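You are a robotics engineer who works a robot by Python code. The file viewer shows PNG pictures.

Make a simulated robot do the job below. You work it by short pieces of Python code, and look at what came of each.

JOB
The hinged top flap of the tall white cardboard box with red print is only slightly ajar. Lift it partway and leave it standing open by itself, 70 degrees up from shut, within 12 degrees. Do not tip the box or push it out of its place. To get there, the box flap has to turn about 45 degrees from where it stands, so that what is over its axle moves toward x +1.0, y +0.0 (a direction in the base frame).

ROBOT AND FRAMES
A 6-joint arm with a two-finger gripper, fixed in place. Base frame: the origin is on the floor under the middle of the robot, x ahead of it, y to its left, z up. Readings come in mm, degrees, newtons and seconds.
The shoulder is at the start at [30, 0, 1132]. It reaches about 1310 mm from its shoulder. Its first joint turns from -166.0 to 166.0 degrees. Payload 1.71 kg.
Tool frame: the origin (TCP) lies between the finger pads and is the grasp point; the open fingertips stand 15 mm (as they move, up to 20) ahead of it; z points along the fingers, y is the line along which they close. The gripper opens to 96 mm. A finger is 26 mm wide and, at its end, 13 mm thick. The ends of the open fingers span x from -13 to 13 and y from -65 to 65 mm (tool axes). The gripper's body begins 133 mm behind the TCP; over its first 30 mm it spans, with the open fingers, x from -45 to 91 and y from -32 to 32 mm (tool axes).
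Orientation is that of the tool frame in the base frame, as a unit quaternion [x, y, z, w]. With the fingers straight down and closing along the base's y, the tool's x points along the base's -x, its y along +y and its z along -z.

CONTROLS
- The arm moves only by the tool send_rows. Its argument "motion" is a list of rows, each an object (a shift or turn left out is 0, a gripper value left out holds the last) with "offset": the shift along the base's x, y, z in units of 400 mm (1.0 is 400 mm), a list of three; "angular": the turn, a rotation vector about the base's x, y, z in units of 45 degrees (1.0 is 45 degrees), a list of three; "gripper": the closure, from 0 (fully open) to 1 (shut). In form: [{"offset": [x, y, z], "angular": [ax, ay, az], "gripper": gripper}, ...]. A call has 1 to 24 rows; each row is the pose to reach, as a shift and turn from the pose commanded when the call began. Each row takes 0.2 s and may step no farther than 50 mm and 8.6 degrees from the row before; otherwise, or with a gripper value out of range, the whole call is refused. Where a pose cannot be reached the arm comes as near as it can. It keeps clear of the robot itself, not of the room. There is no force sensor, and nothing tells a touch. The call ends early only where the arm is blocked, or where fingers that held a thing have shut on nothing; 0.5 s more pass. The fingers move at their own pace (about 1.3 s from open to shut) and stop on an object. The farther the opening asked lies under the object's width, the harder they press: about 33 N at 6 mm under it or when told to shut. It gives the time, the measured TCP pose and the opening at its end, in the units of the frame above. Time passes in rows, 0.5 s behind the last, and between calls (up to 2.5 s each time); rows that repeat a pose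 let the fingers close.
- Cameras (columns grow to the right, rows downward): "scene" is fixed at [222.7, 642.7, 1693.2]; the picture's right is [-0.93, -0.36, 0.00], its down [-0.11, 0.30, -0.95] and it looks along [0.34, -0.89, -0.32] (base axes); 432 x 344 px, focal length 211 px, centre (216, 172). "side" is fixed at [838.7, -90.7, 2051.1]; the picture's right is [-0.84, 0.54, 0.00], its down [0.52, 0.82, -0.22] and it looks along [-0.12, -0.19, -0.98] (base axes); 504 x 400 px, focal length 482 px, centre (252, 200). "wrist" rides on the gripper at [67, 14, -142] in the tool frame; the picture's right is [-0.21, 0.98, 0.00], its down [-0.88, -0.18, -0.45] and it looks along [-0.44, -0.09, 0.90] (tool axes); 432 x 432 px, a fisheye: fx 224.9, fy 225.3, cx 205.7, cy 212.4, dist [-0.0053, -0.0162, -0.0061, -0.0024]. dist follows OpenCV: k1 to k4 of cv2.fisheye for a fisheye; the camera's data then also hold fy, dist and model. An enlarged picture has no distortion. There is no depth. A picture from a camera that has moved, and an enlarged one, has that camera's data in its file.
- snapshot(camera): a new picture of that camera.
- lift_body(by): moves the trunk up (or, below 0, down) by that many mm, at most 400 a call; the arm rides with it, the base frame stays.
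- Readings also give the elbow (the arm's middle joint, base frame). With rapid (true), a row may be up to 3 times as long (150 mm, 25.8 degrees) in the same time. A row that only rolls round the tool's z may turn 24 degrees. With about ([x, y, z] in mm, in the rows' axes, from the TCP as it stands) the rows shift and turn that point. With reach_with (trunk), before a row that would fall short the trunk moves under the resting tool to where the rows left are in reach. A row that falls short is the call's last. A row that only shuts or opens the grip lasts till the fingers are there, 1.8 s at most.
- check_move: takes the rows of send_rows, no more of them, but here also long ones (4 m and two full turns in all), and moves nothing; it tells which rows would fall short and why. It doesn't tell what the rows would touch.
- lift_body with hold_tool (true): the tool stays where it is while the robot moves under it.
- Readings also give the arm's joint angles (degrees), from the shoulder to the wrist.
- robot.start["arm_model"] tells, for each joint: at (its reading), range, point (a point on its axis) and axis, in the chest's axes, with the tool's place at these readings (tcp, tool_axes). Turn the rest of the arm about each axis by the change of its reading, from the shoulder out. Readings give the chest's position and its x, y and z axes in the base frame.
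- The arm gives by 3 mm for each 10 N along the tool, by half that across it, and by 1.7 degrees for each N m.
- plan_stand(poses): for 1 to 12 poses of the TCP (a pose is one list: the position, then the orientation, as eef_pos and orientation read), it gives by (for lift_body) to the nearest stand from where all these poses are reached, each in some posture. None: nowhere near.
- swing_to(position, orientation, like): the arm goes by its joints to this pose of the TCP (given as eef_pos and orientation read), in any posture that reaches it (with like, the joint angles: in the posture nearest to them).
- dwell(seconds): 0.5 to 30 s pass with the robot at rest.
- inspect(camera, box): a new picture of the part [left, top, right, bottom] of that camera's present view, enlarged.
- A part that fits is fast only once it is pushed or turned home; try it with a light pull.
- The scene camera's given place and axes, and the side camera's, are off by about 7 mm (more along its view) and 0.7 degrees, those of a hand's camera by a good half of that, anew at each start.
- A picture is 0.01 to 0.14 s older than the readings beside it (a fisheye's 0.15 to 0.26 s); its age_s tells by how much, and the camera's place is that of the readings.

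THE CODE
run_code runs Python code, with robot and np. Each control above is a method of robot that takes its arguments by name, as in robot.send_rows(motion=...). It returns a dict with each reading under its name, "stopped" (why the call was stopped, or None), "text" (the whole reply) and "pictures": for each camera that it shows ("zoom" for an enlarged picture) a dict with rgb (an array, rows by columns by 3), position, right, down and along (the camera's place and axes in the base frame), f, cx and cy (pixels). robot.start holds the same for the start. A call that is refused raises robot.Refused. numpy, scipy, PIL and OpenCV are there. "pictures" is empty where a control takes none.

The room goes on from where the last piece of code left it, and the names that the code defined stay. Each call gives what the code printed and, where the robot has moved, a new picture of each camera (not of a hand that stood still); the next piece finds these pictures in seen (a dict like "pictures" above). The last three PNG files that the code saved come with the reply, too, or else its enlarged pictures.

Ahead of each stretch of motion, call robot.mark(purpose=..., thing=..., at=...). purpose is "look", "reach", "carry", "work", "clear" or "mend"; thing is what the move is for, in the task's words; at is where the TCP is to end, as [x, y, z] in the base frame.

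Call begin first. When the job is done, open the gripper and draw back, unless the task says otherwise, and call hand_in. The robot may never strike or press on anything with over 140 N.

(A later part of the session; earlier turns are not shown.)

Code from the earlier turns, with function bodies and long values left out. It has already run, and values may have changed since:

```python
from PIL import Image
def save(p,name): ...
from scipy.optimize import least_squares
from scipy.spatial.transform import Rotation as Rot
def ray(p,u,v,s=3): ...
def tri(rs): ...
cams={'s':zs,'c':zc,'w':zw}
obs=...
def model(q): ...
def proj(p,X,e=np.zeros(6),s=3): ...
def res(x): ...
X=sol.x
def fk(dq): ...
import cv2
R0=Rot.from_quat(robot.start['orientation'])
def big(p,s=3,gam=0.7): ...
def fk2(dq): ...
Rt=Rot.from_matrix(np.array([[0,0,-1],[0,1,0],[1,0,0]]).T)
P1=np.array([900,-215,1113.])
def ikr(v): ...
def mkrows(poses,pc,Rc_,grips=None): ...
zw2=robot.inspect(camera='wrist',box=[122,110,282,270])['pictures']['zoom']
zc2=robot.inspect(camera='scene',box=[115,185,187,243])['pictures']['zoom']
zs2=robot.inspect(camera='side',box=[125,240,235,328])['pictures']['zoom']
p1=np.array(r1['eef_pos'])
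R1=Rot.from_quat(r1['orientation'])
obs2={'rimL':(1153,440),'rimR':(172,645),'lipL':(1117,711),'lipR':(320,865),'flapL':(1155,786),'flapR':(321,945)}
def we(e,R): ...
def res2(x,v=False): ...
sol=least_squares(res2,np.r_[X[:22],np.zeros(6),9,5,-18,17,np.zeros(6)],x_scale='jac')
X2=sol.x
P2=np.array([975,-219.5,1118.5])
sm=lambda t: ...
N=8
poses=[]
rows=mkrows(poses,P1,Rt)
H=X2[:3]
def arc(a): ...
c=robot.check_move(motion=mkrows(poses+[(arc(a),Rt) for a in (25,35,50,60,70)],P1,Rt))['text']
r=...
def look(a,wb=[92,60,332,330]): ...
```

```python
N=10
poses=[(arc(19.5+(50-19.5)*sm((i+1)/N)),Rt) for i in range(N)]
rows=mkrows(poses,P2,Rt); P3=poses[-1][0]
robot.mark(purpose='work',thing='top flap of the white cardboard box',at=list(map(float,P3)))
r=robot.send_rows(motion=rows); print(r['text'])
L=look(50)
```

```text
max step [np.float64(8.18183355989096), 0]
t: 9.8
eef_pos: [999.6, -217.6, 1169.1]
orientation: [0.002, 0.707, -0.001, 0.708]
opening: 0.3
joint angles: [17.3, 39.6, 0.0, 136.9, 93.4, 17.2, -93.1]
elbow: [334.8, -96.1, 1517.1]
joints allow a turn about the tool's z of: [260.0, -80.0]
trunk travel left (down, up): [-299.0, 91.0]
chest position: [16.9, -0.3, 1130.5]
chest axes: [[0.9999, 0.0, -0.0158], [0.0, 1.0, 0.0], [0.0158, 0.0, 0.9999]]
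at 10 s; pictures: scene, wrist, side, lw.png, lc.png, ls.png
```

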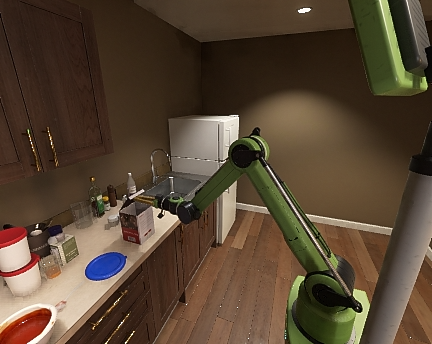

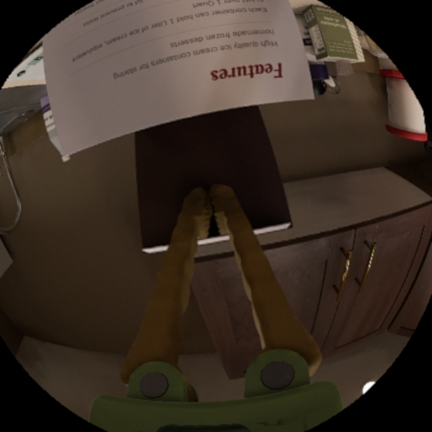

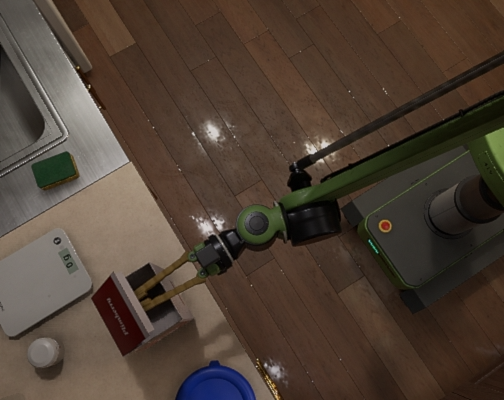

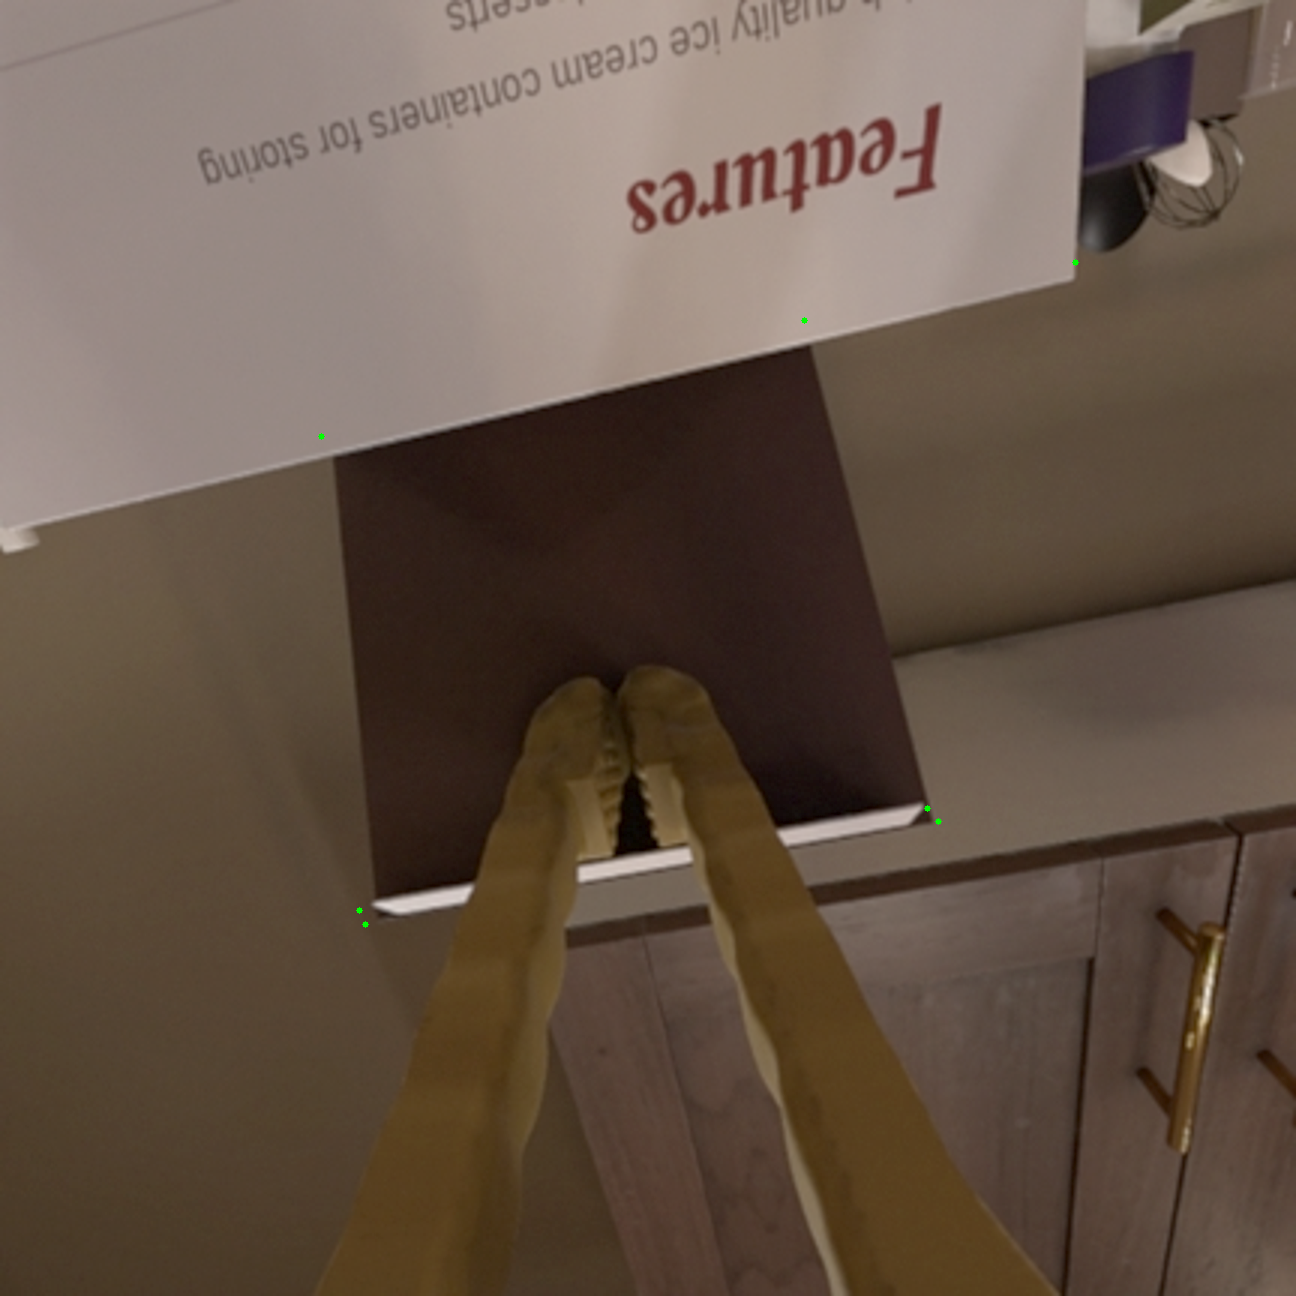

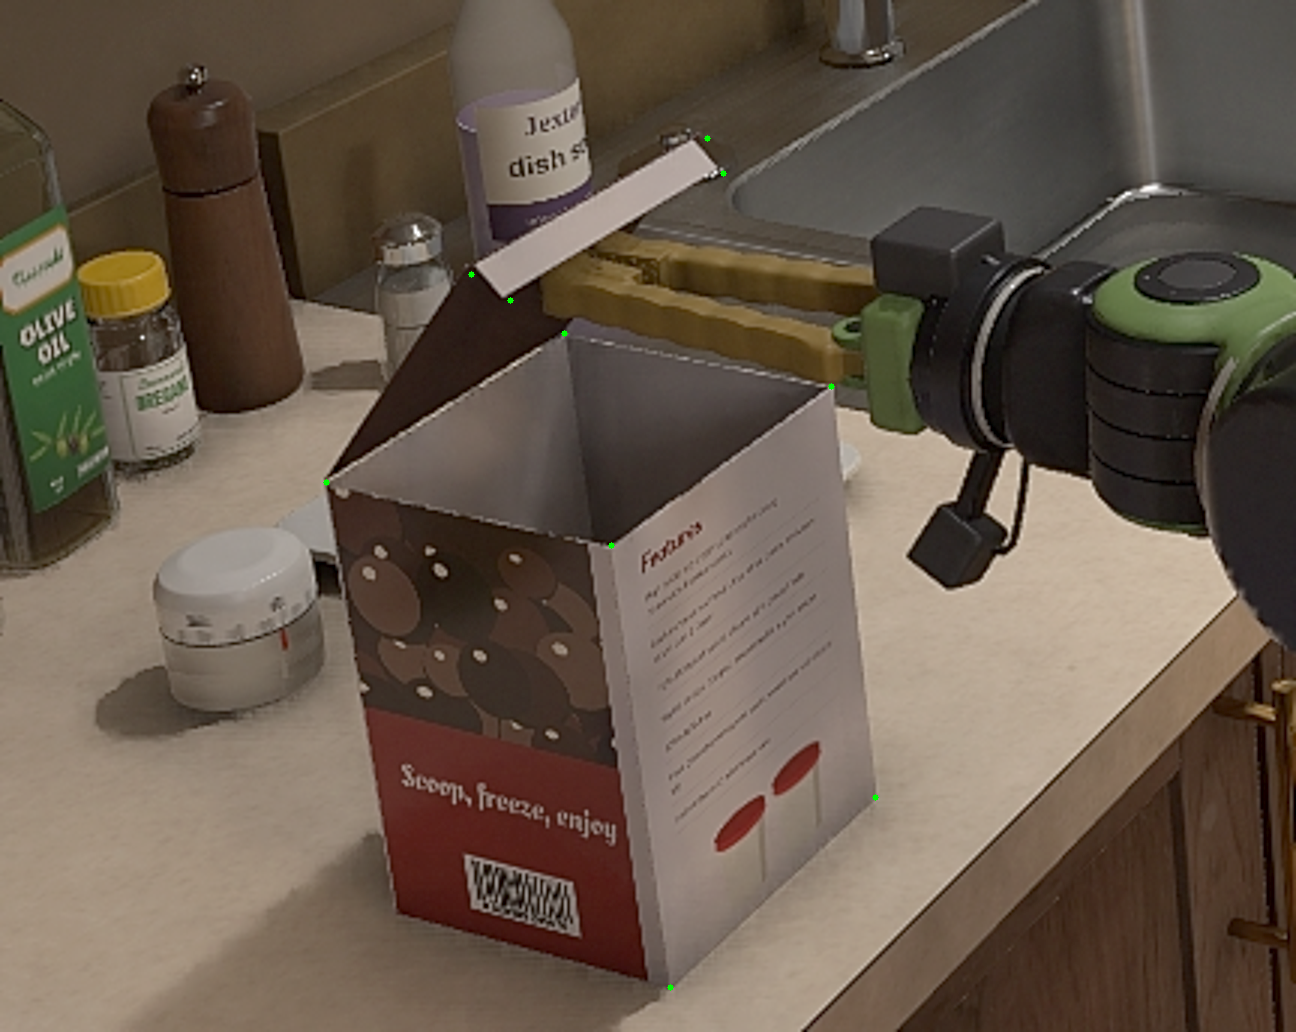

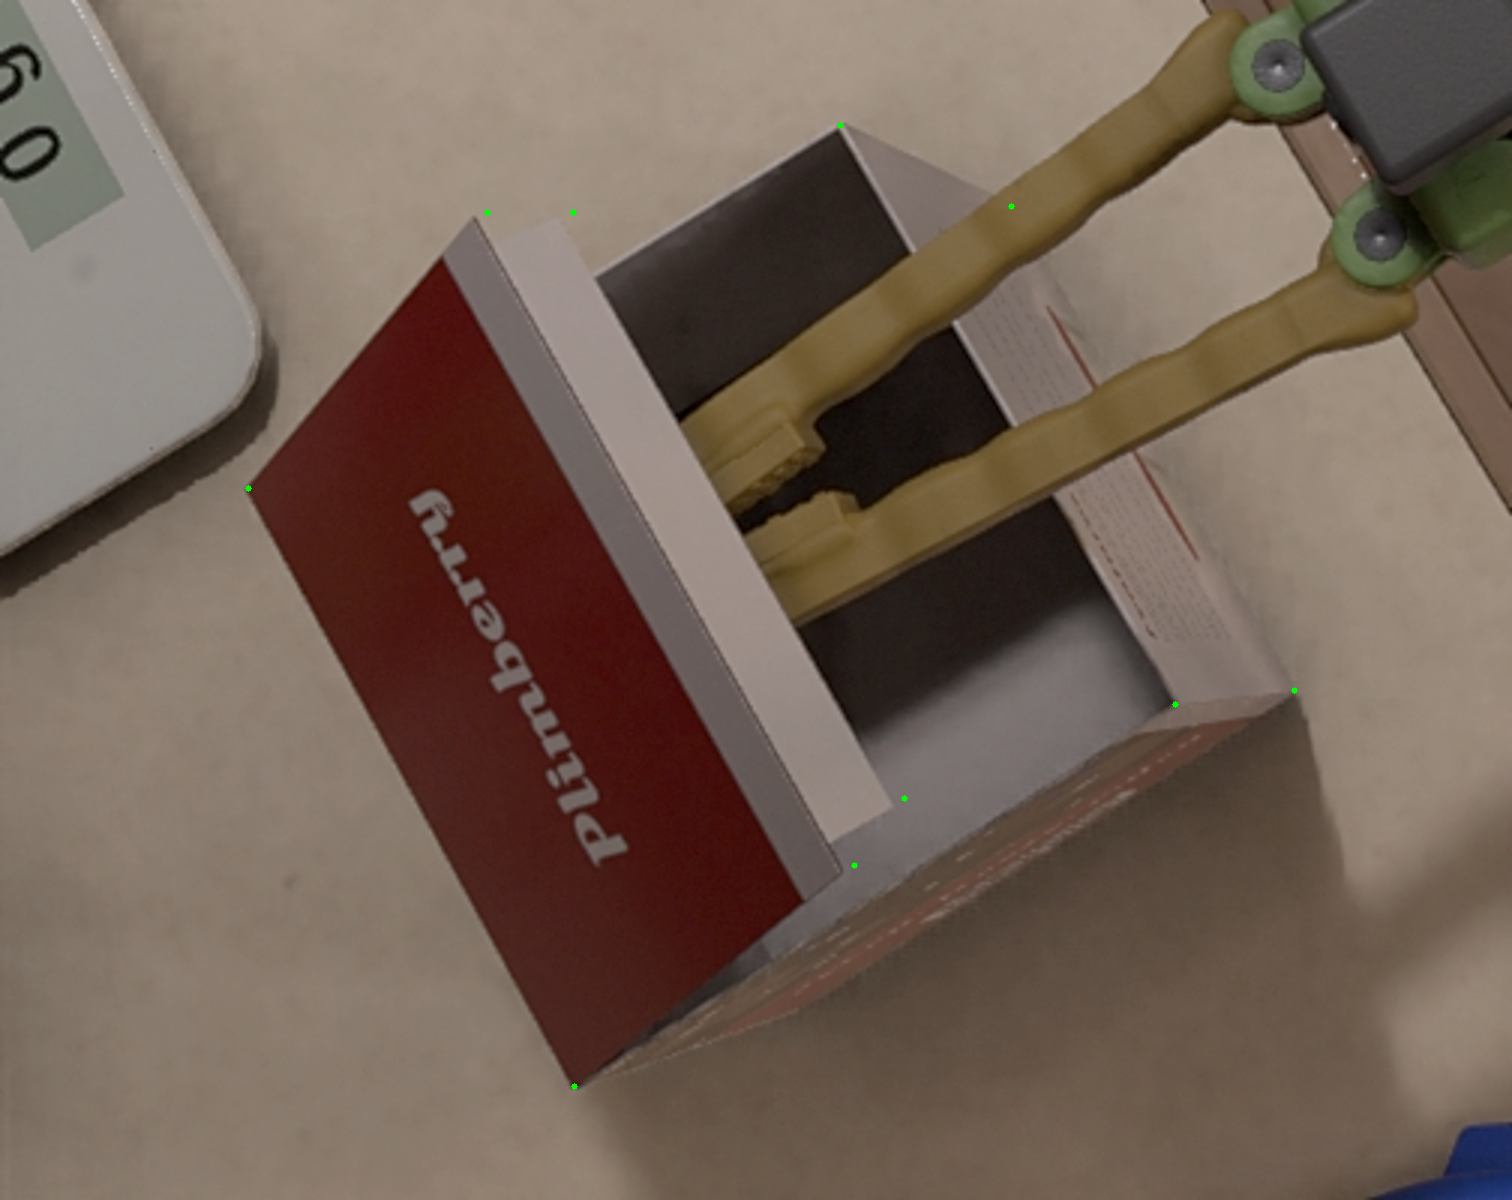

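```python
N=8
poses=[(arc(50+(69.5-50)*sm((i+1)/N)),Rt) for i in range(N)]
rows=mkrows(poses,P3,Rt); P4=poses[-1][0]
robot.mark(purpose='work',thing='top flap of the white cardboard box',at=list(map(float,P4)))
r=robot.send_rows(motion=rows); print(r['text'])
L=look(70)
```

```text
max step [np.float64(6.792074719578352), 0]
t: 11.7
eef_pos: [1028.1, -219.5, 1190.5]
orientation: [0.003, 0.707, -0.001, 0.708]
opening: 0.3
joint angles: [16.7, 39.8, 0.0, 132.6, 93.5, 16.5, -93.2]
elbow: [335.3, -91.6, 1513.8]
joints allow a turn about the tool's z of: [260.0, -80.0]
trunk travel left (down, up): [-299.0, 91.0]
chest position: [16.9, -0.3, 1130.5]
chest axes: [[0.9999, 0.0, -0.0158], [0.0, 1.0, 0.0], [0.0158, 0.0, 0.9999]]
at 12 s; pictures: scene, wrist, side, lw.png, lc.png, ls.png
```

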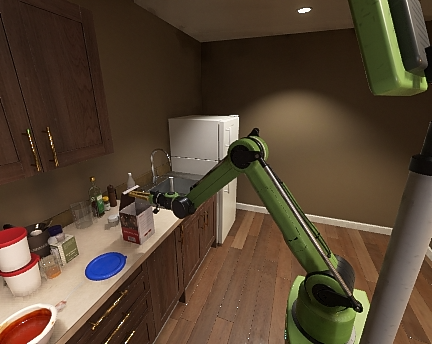

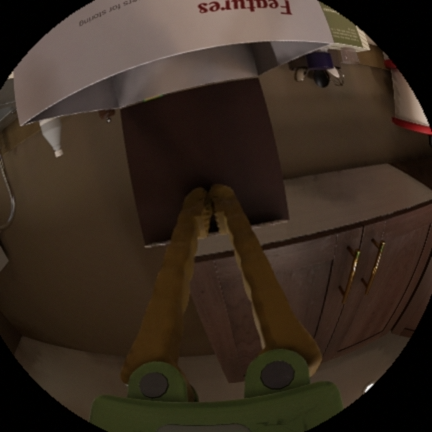

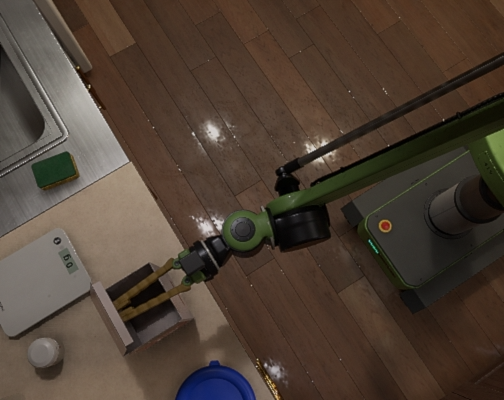

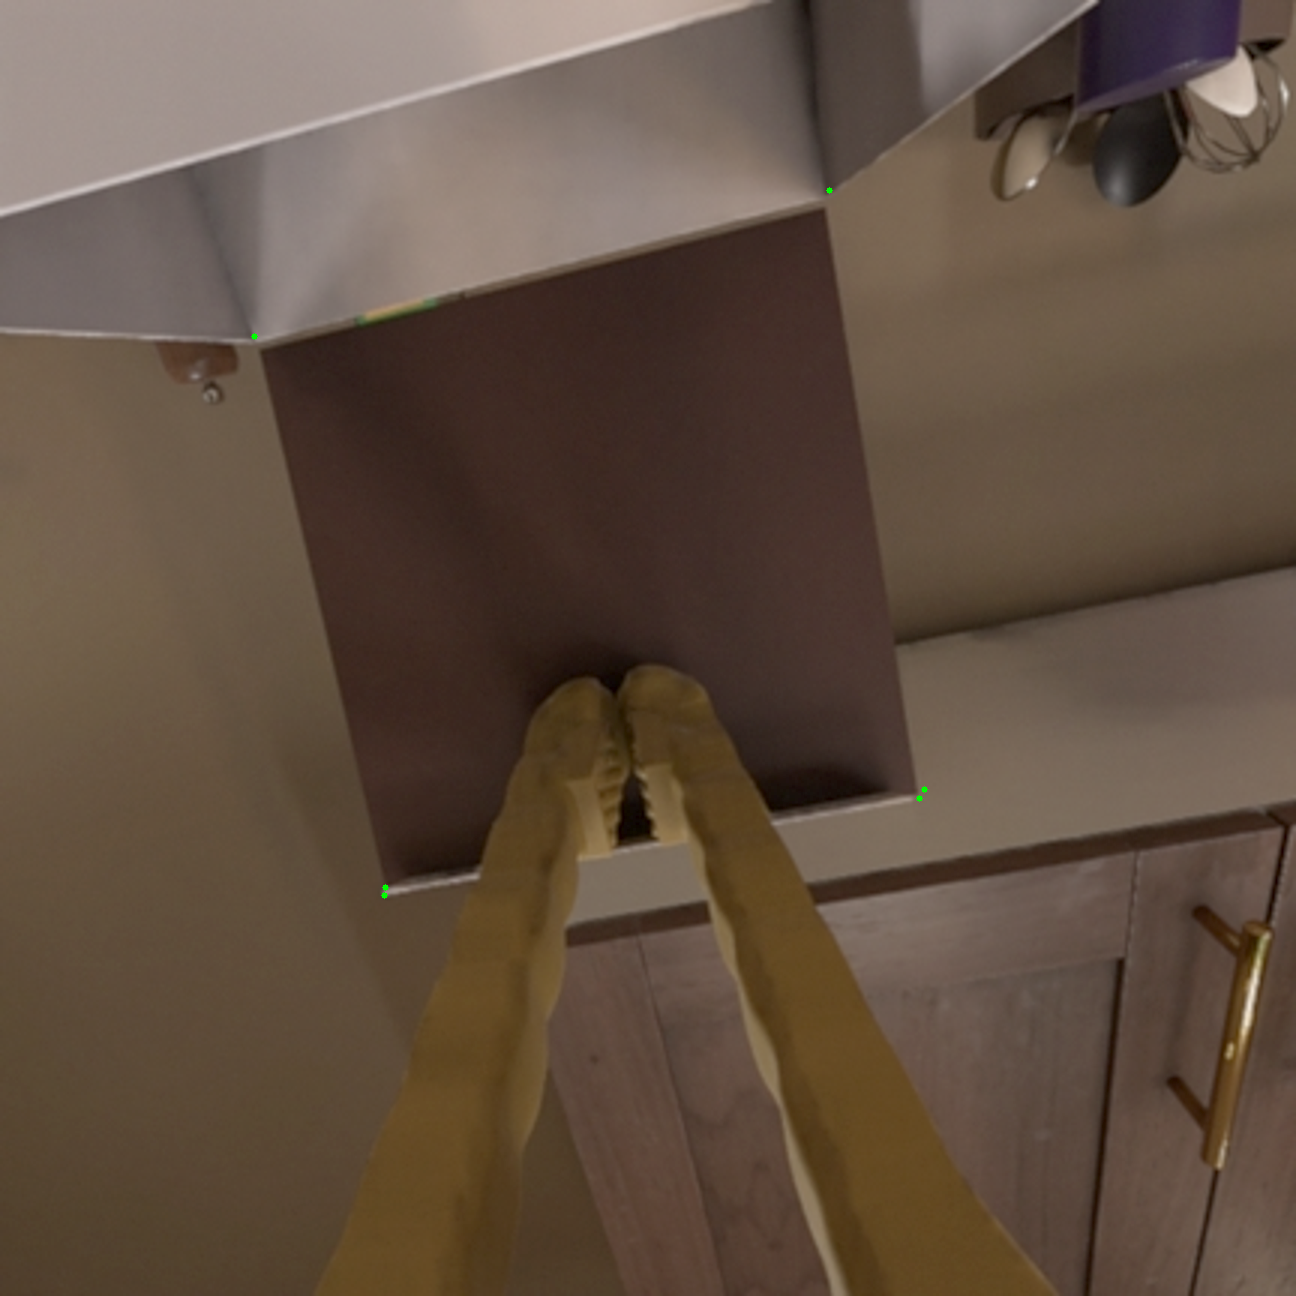

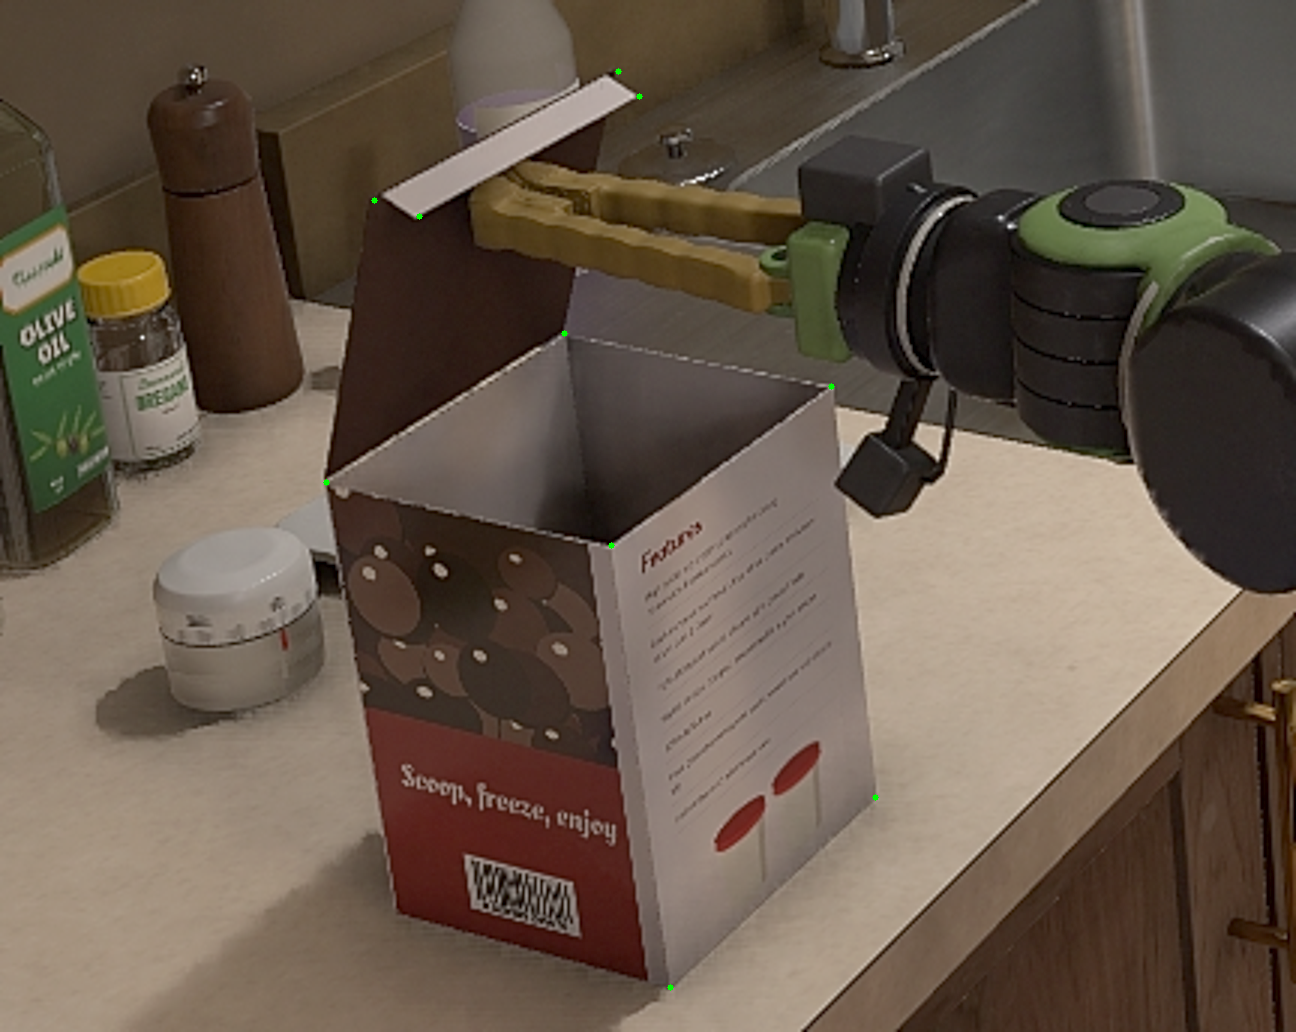

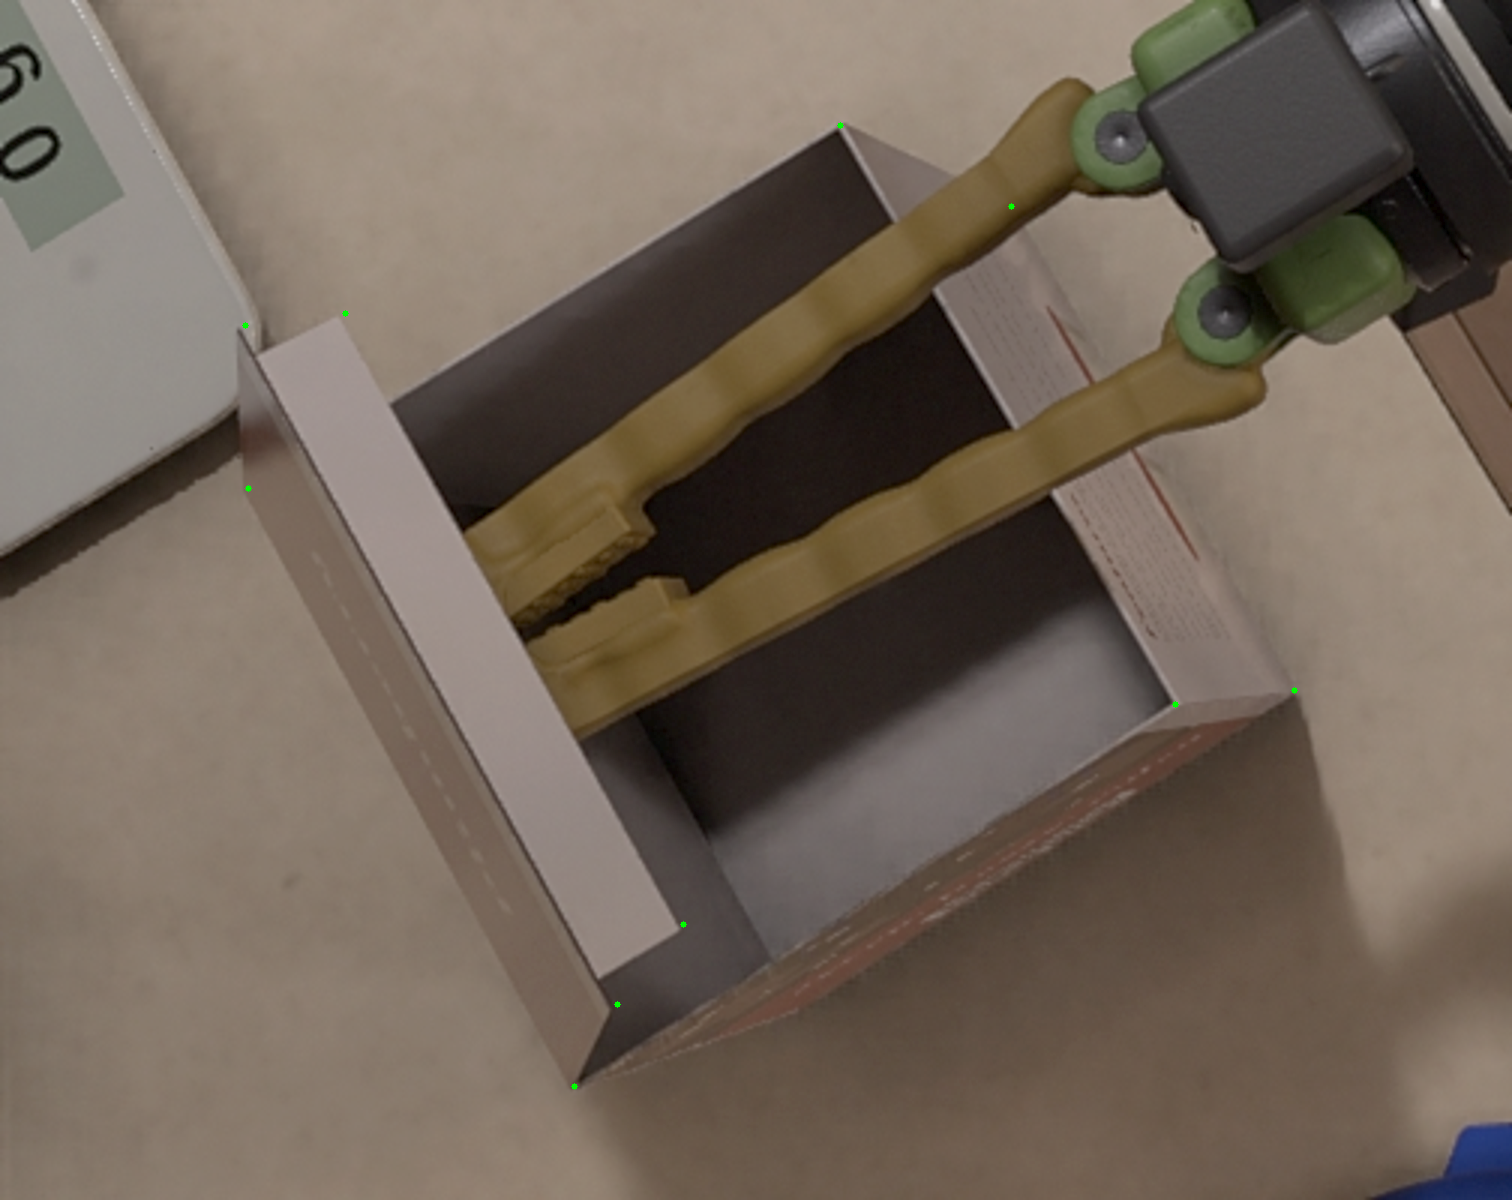

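```python
P5=np.array([850,-219.5,1172.])
N=12
poses=[(P4+(P5-P4)*sm((i+1)/N),Rt) for i in range(N)]
rows=mkrows(poses,P4,Rt,[1 if i<4 else max(0,1-(i-3)/7) for i in range(N)])
c=robot.check_move(motion=rows)['text'];print(c)
if 'every row is in reach' in c:
    robot.mark(purpose='clear',thing='top flap of the white cardboard box',at=list(map(float,P5)))
    r=robot.send_rows(motion=rows); print(r['text'])
    L=look(70)
```

```text
max step [np.float64(22.30025721879247), 0]
every row is in reach
t: 14.5
eef_pos: [849.7, -220.4, 1172.4]
orientation: [0.001, 0.706, 0.001, 0.708]
opening: 96.2
joint angles: [21.7, 28.9, 0.0, 147.2, 93.0, 21.6, -92.7]
elbow: [257.1, -89.4, 1568.4]
joints allow a turn about the tool's z of: [260.0, -80.0]
trunk travel left (down, up): [-299.0, 91.0]
chest position: [16.9, -0.3, 1130.4]
chest axes: [[0.9999, 0.0, -0.0158], [0.0, 1.0, 0.0], [0.0158, 0.0, 0.9999]]
at 14 s; pictures: scene, wrist, side, lw.png, lc.png, ls.png
```

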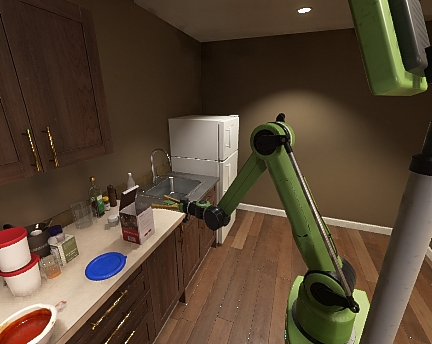

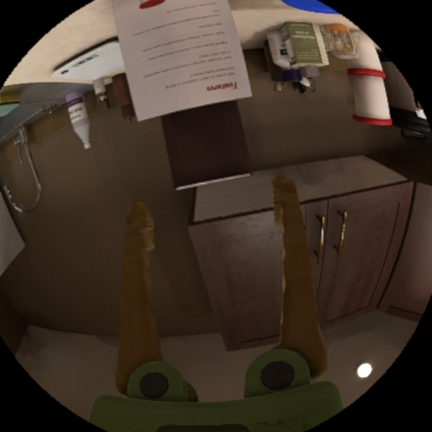

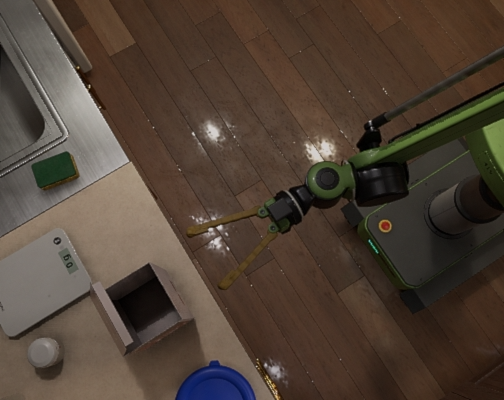

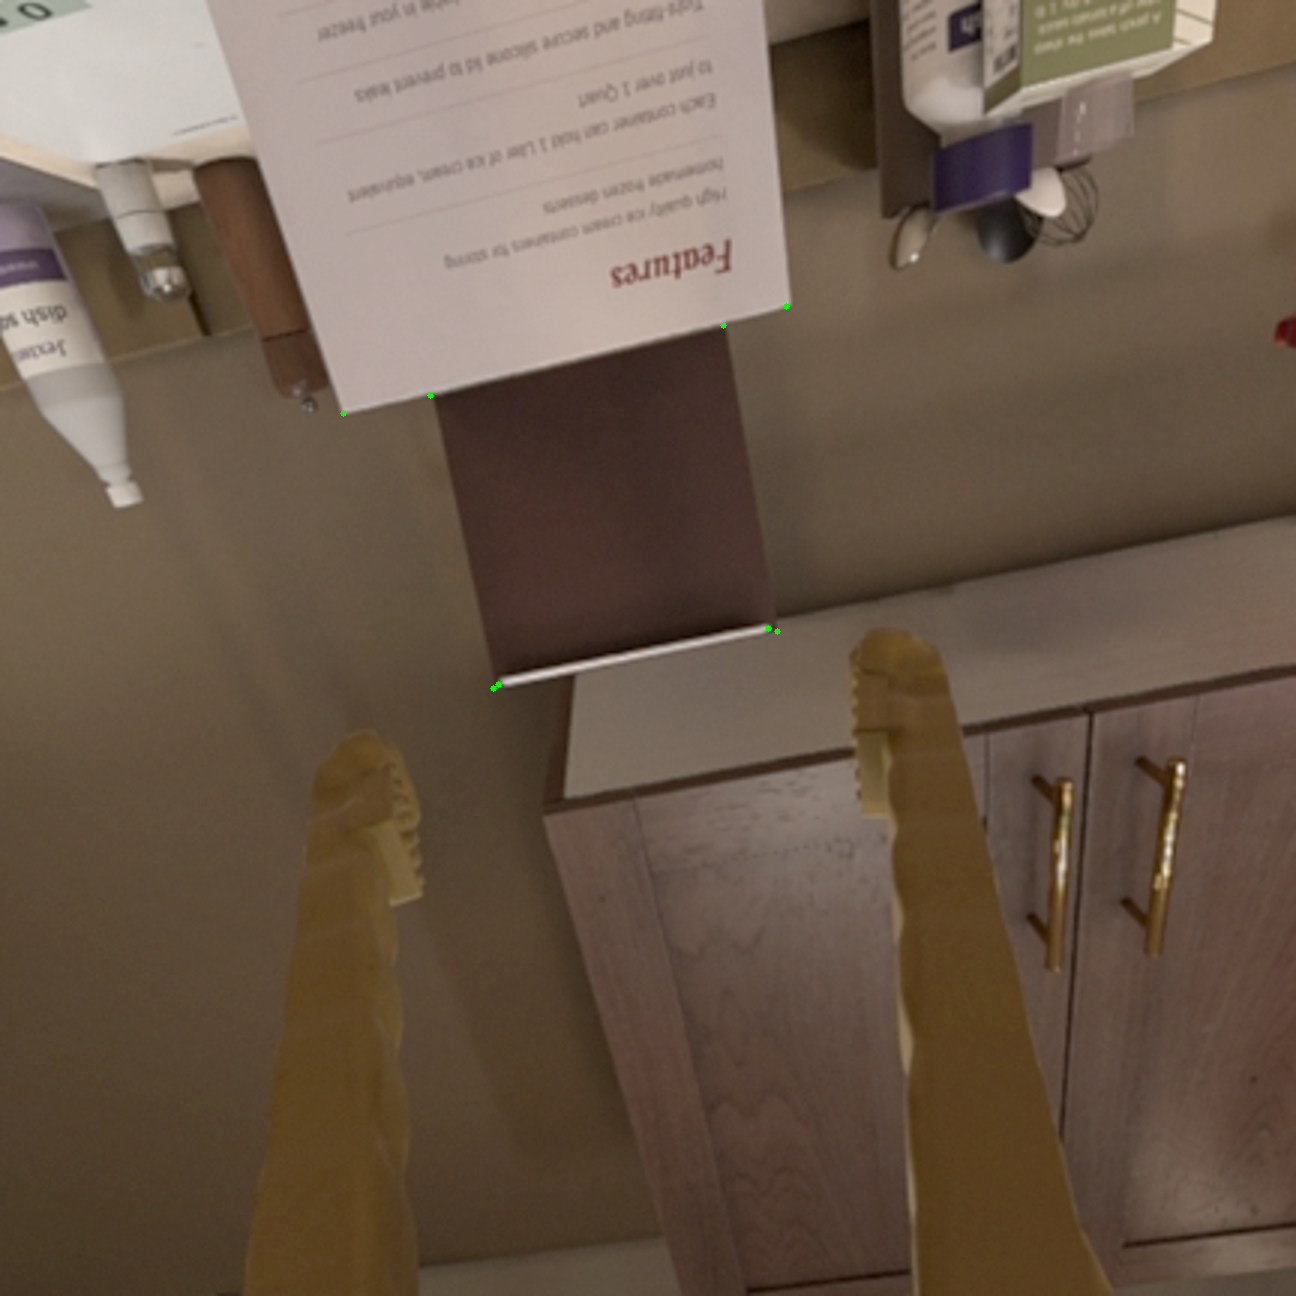

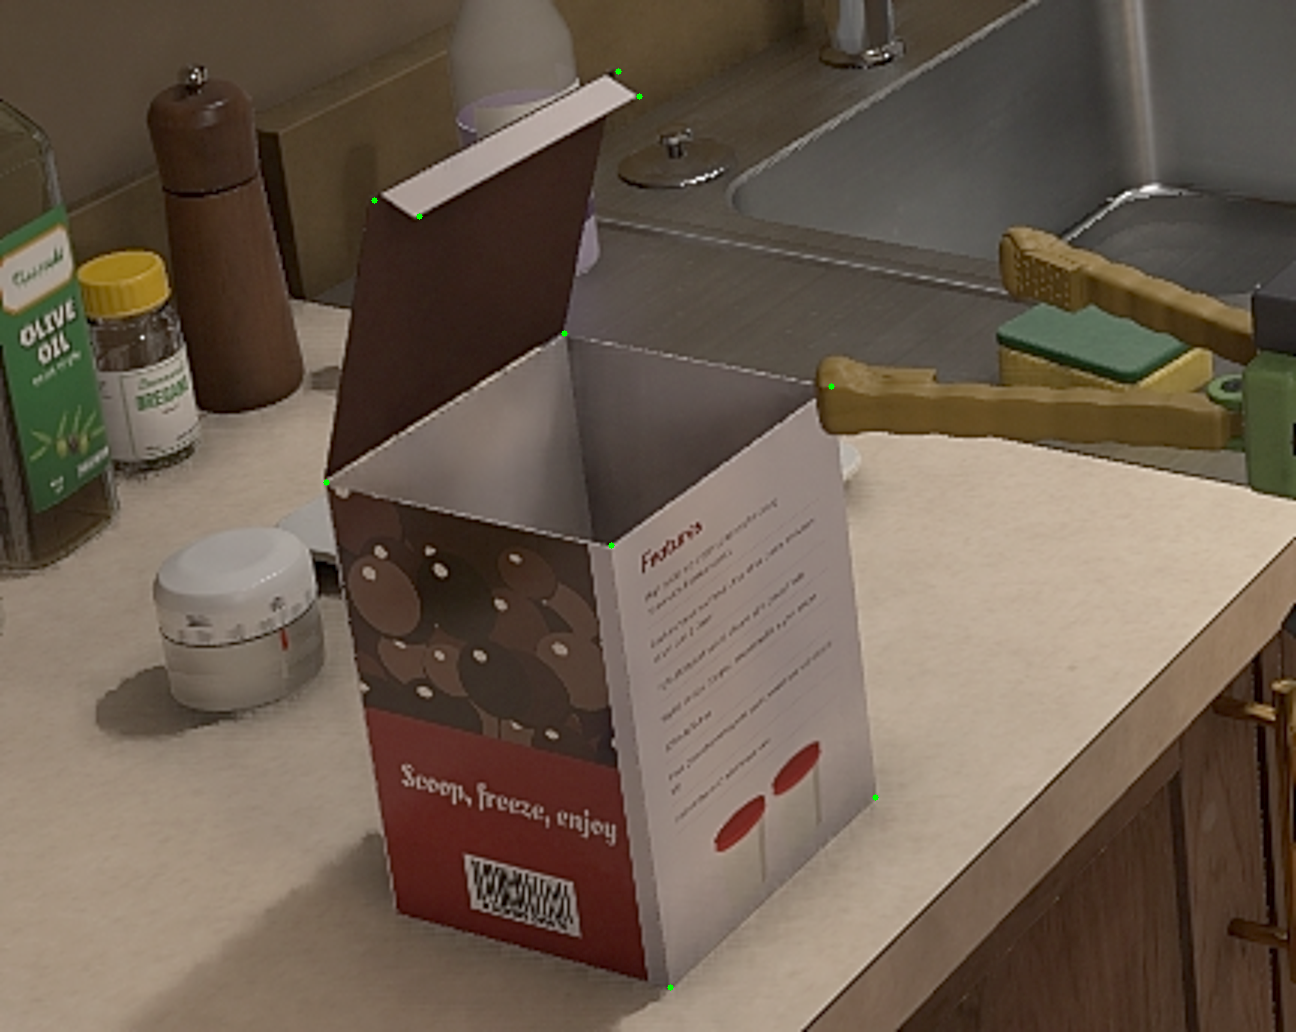

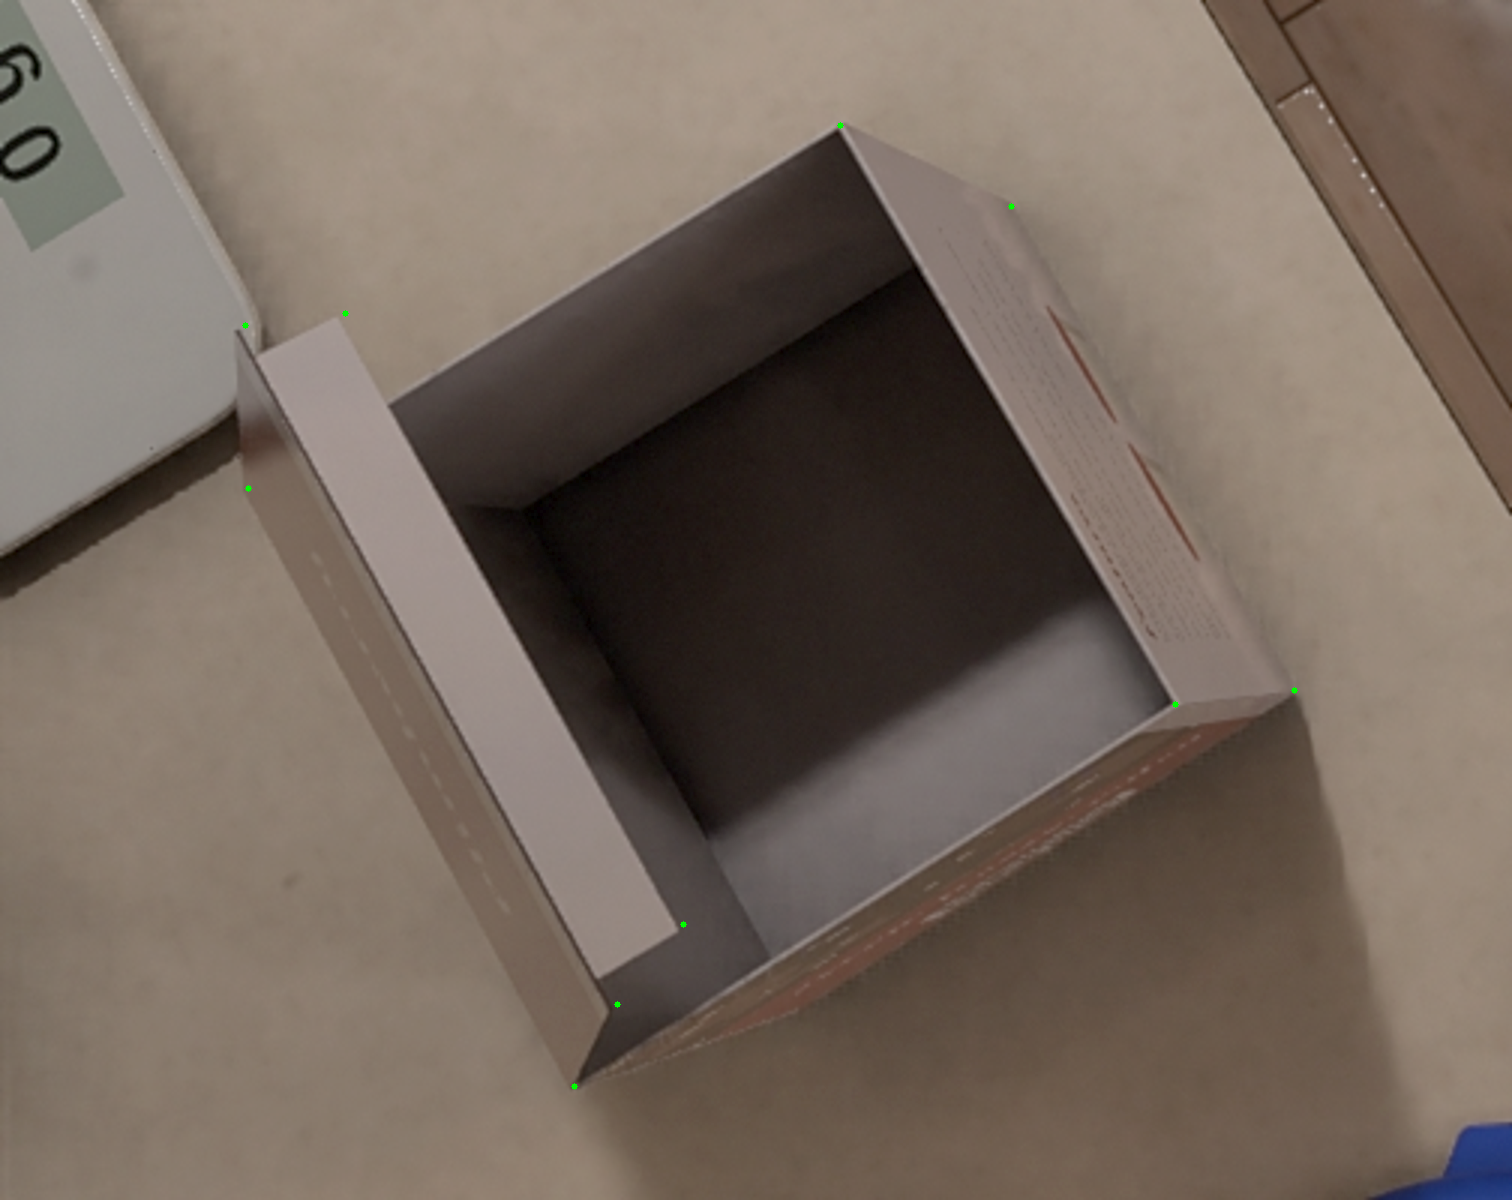

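Request:
hand_in()

```text
Handed in.
```

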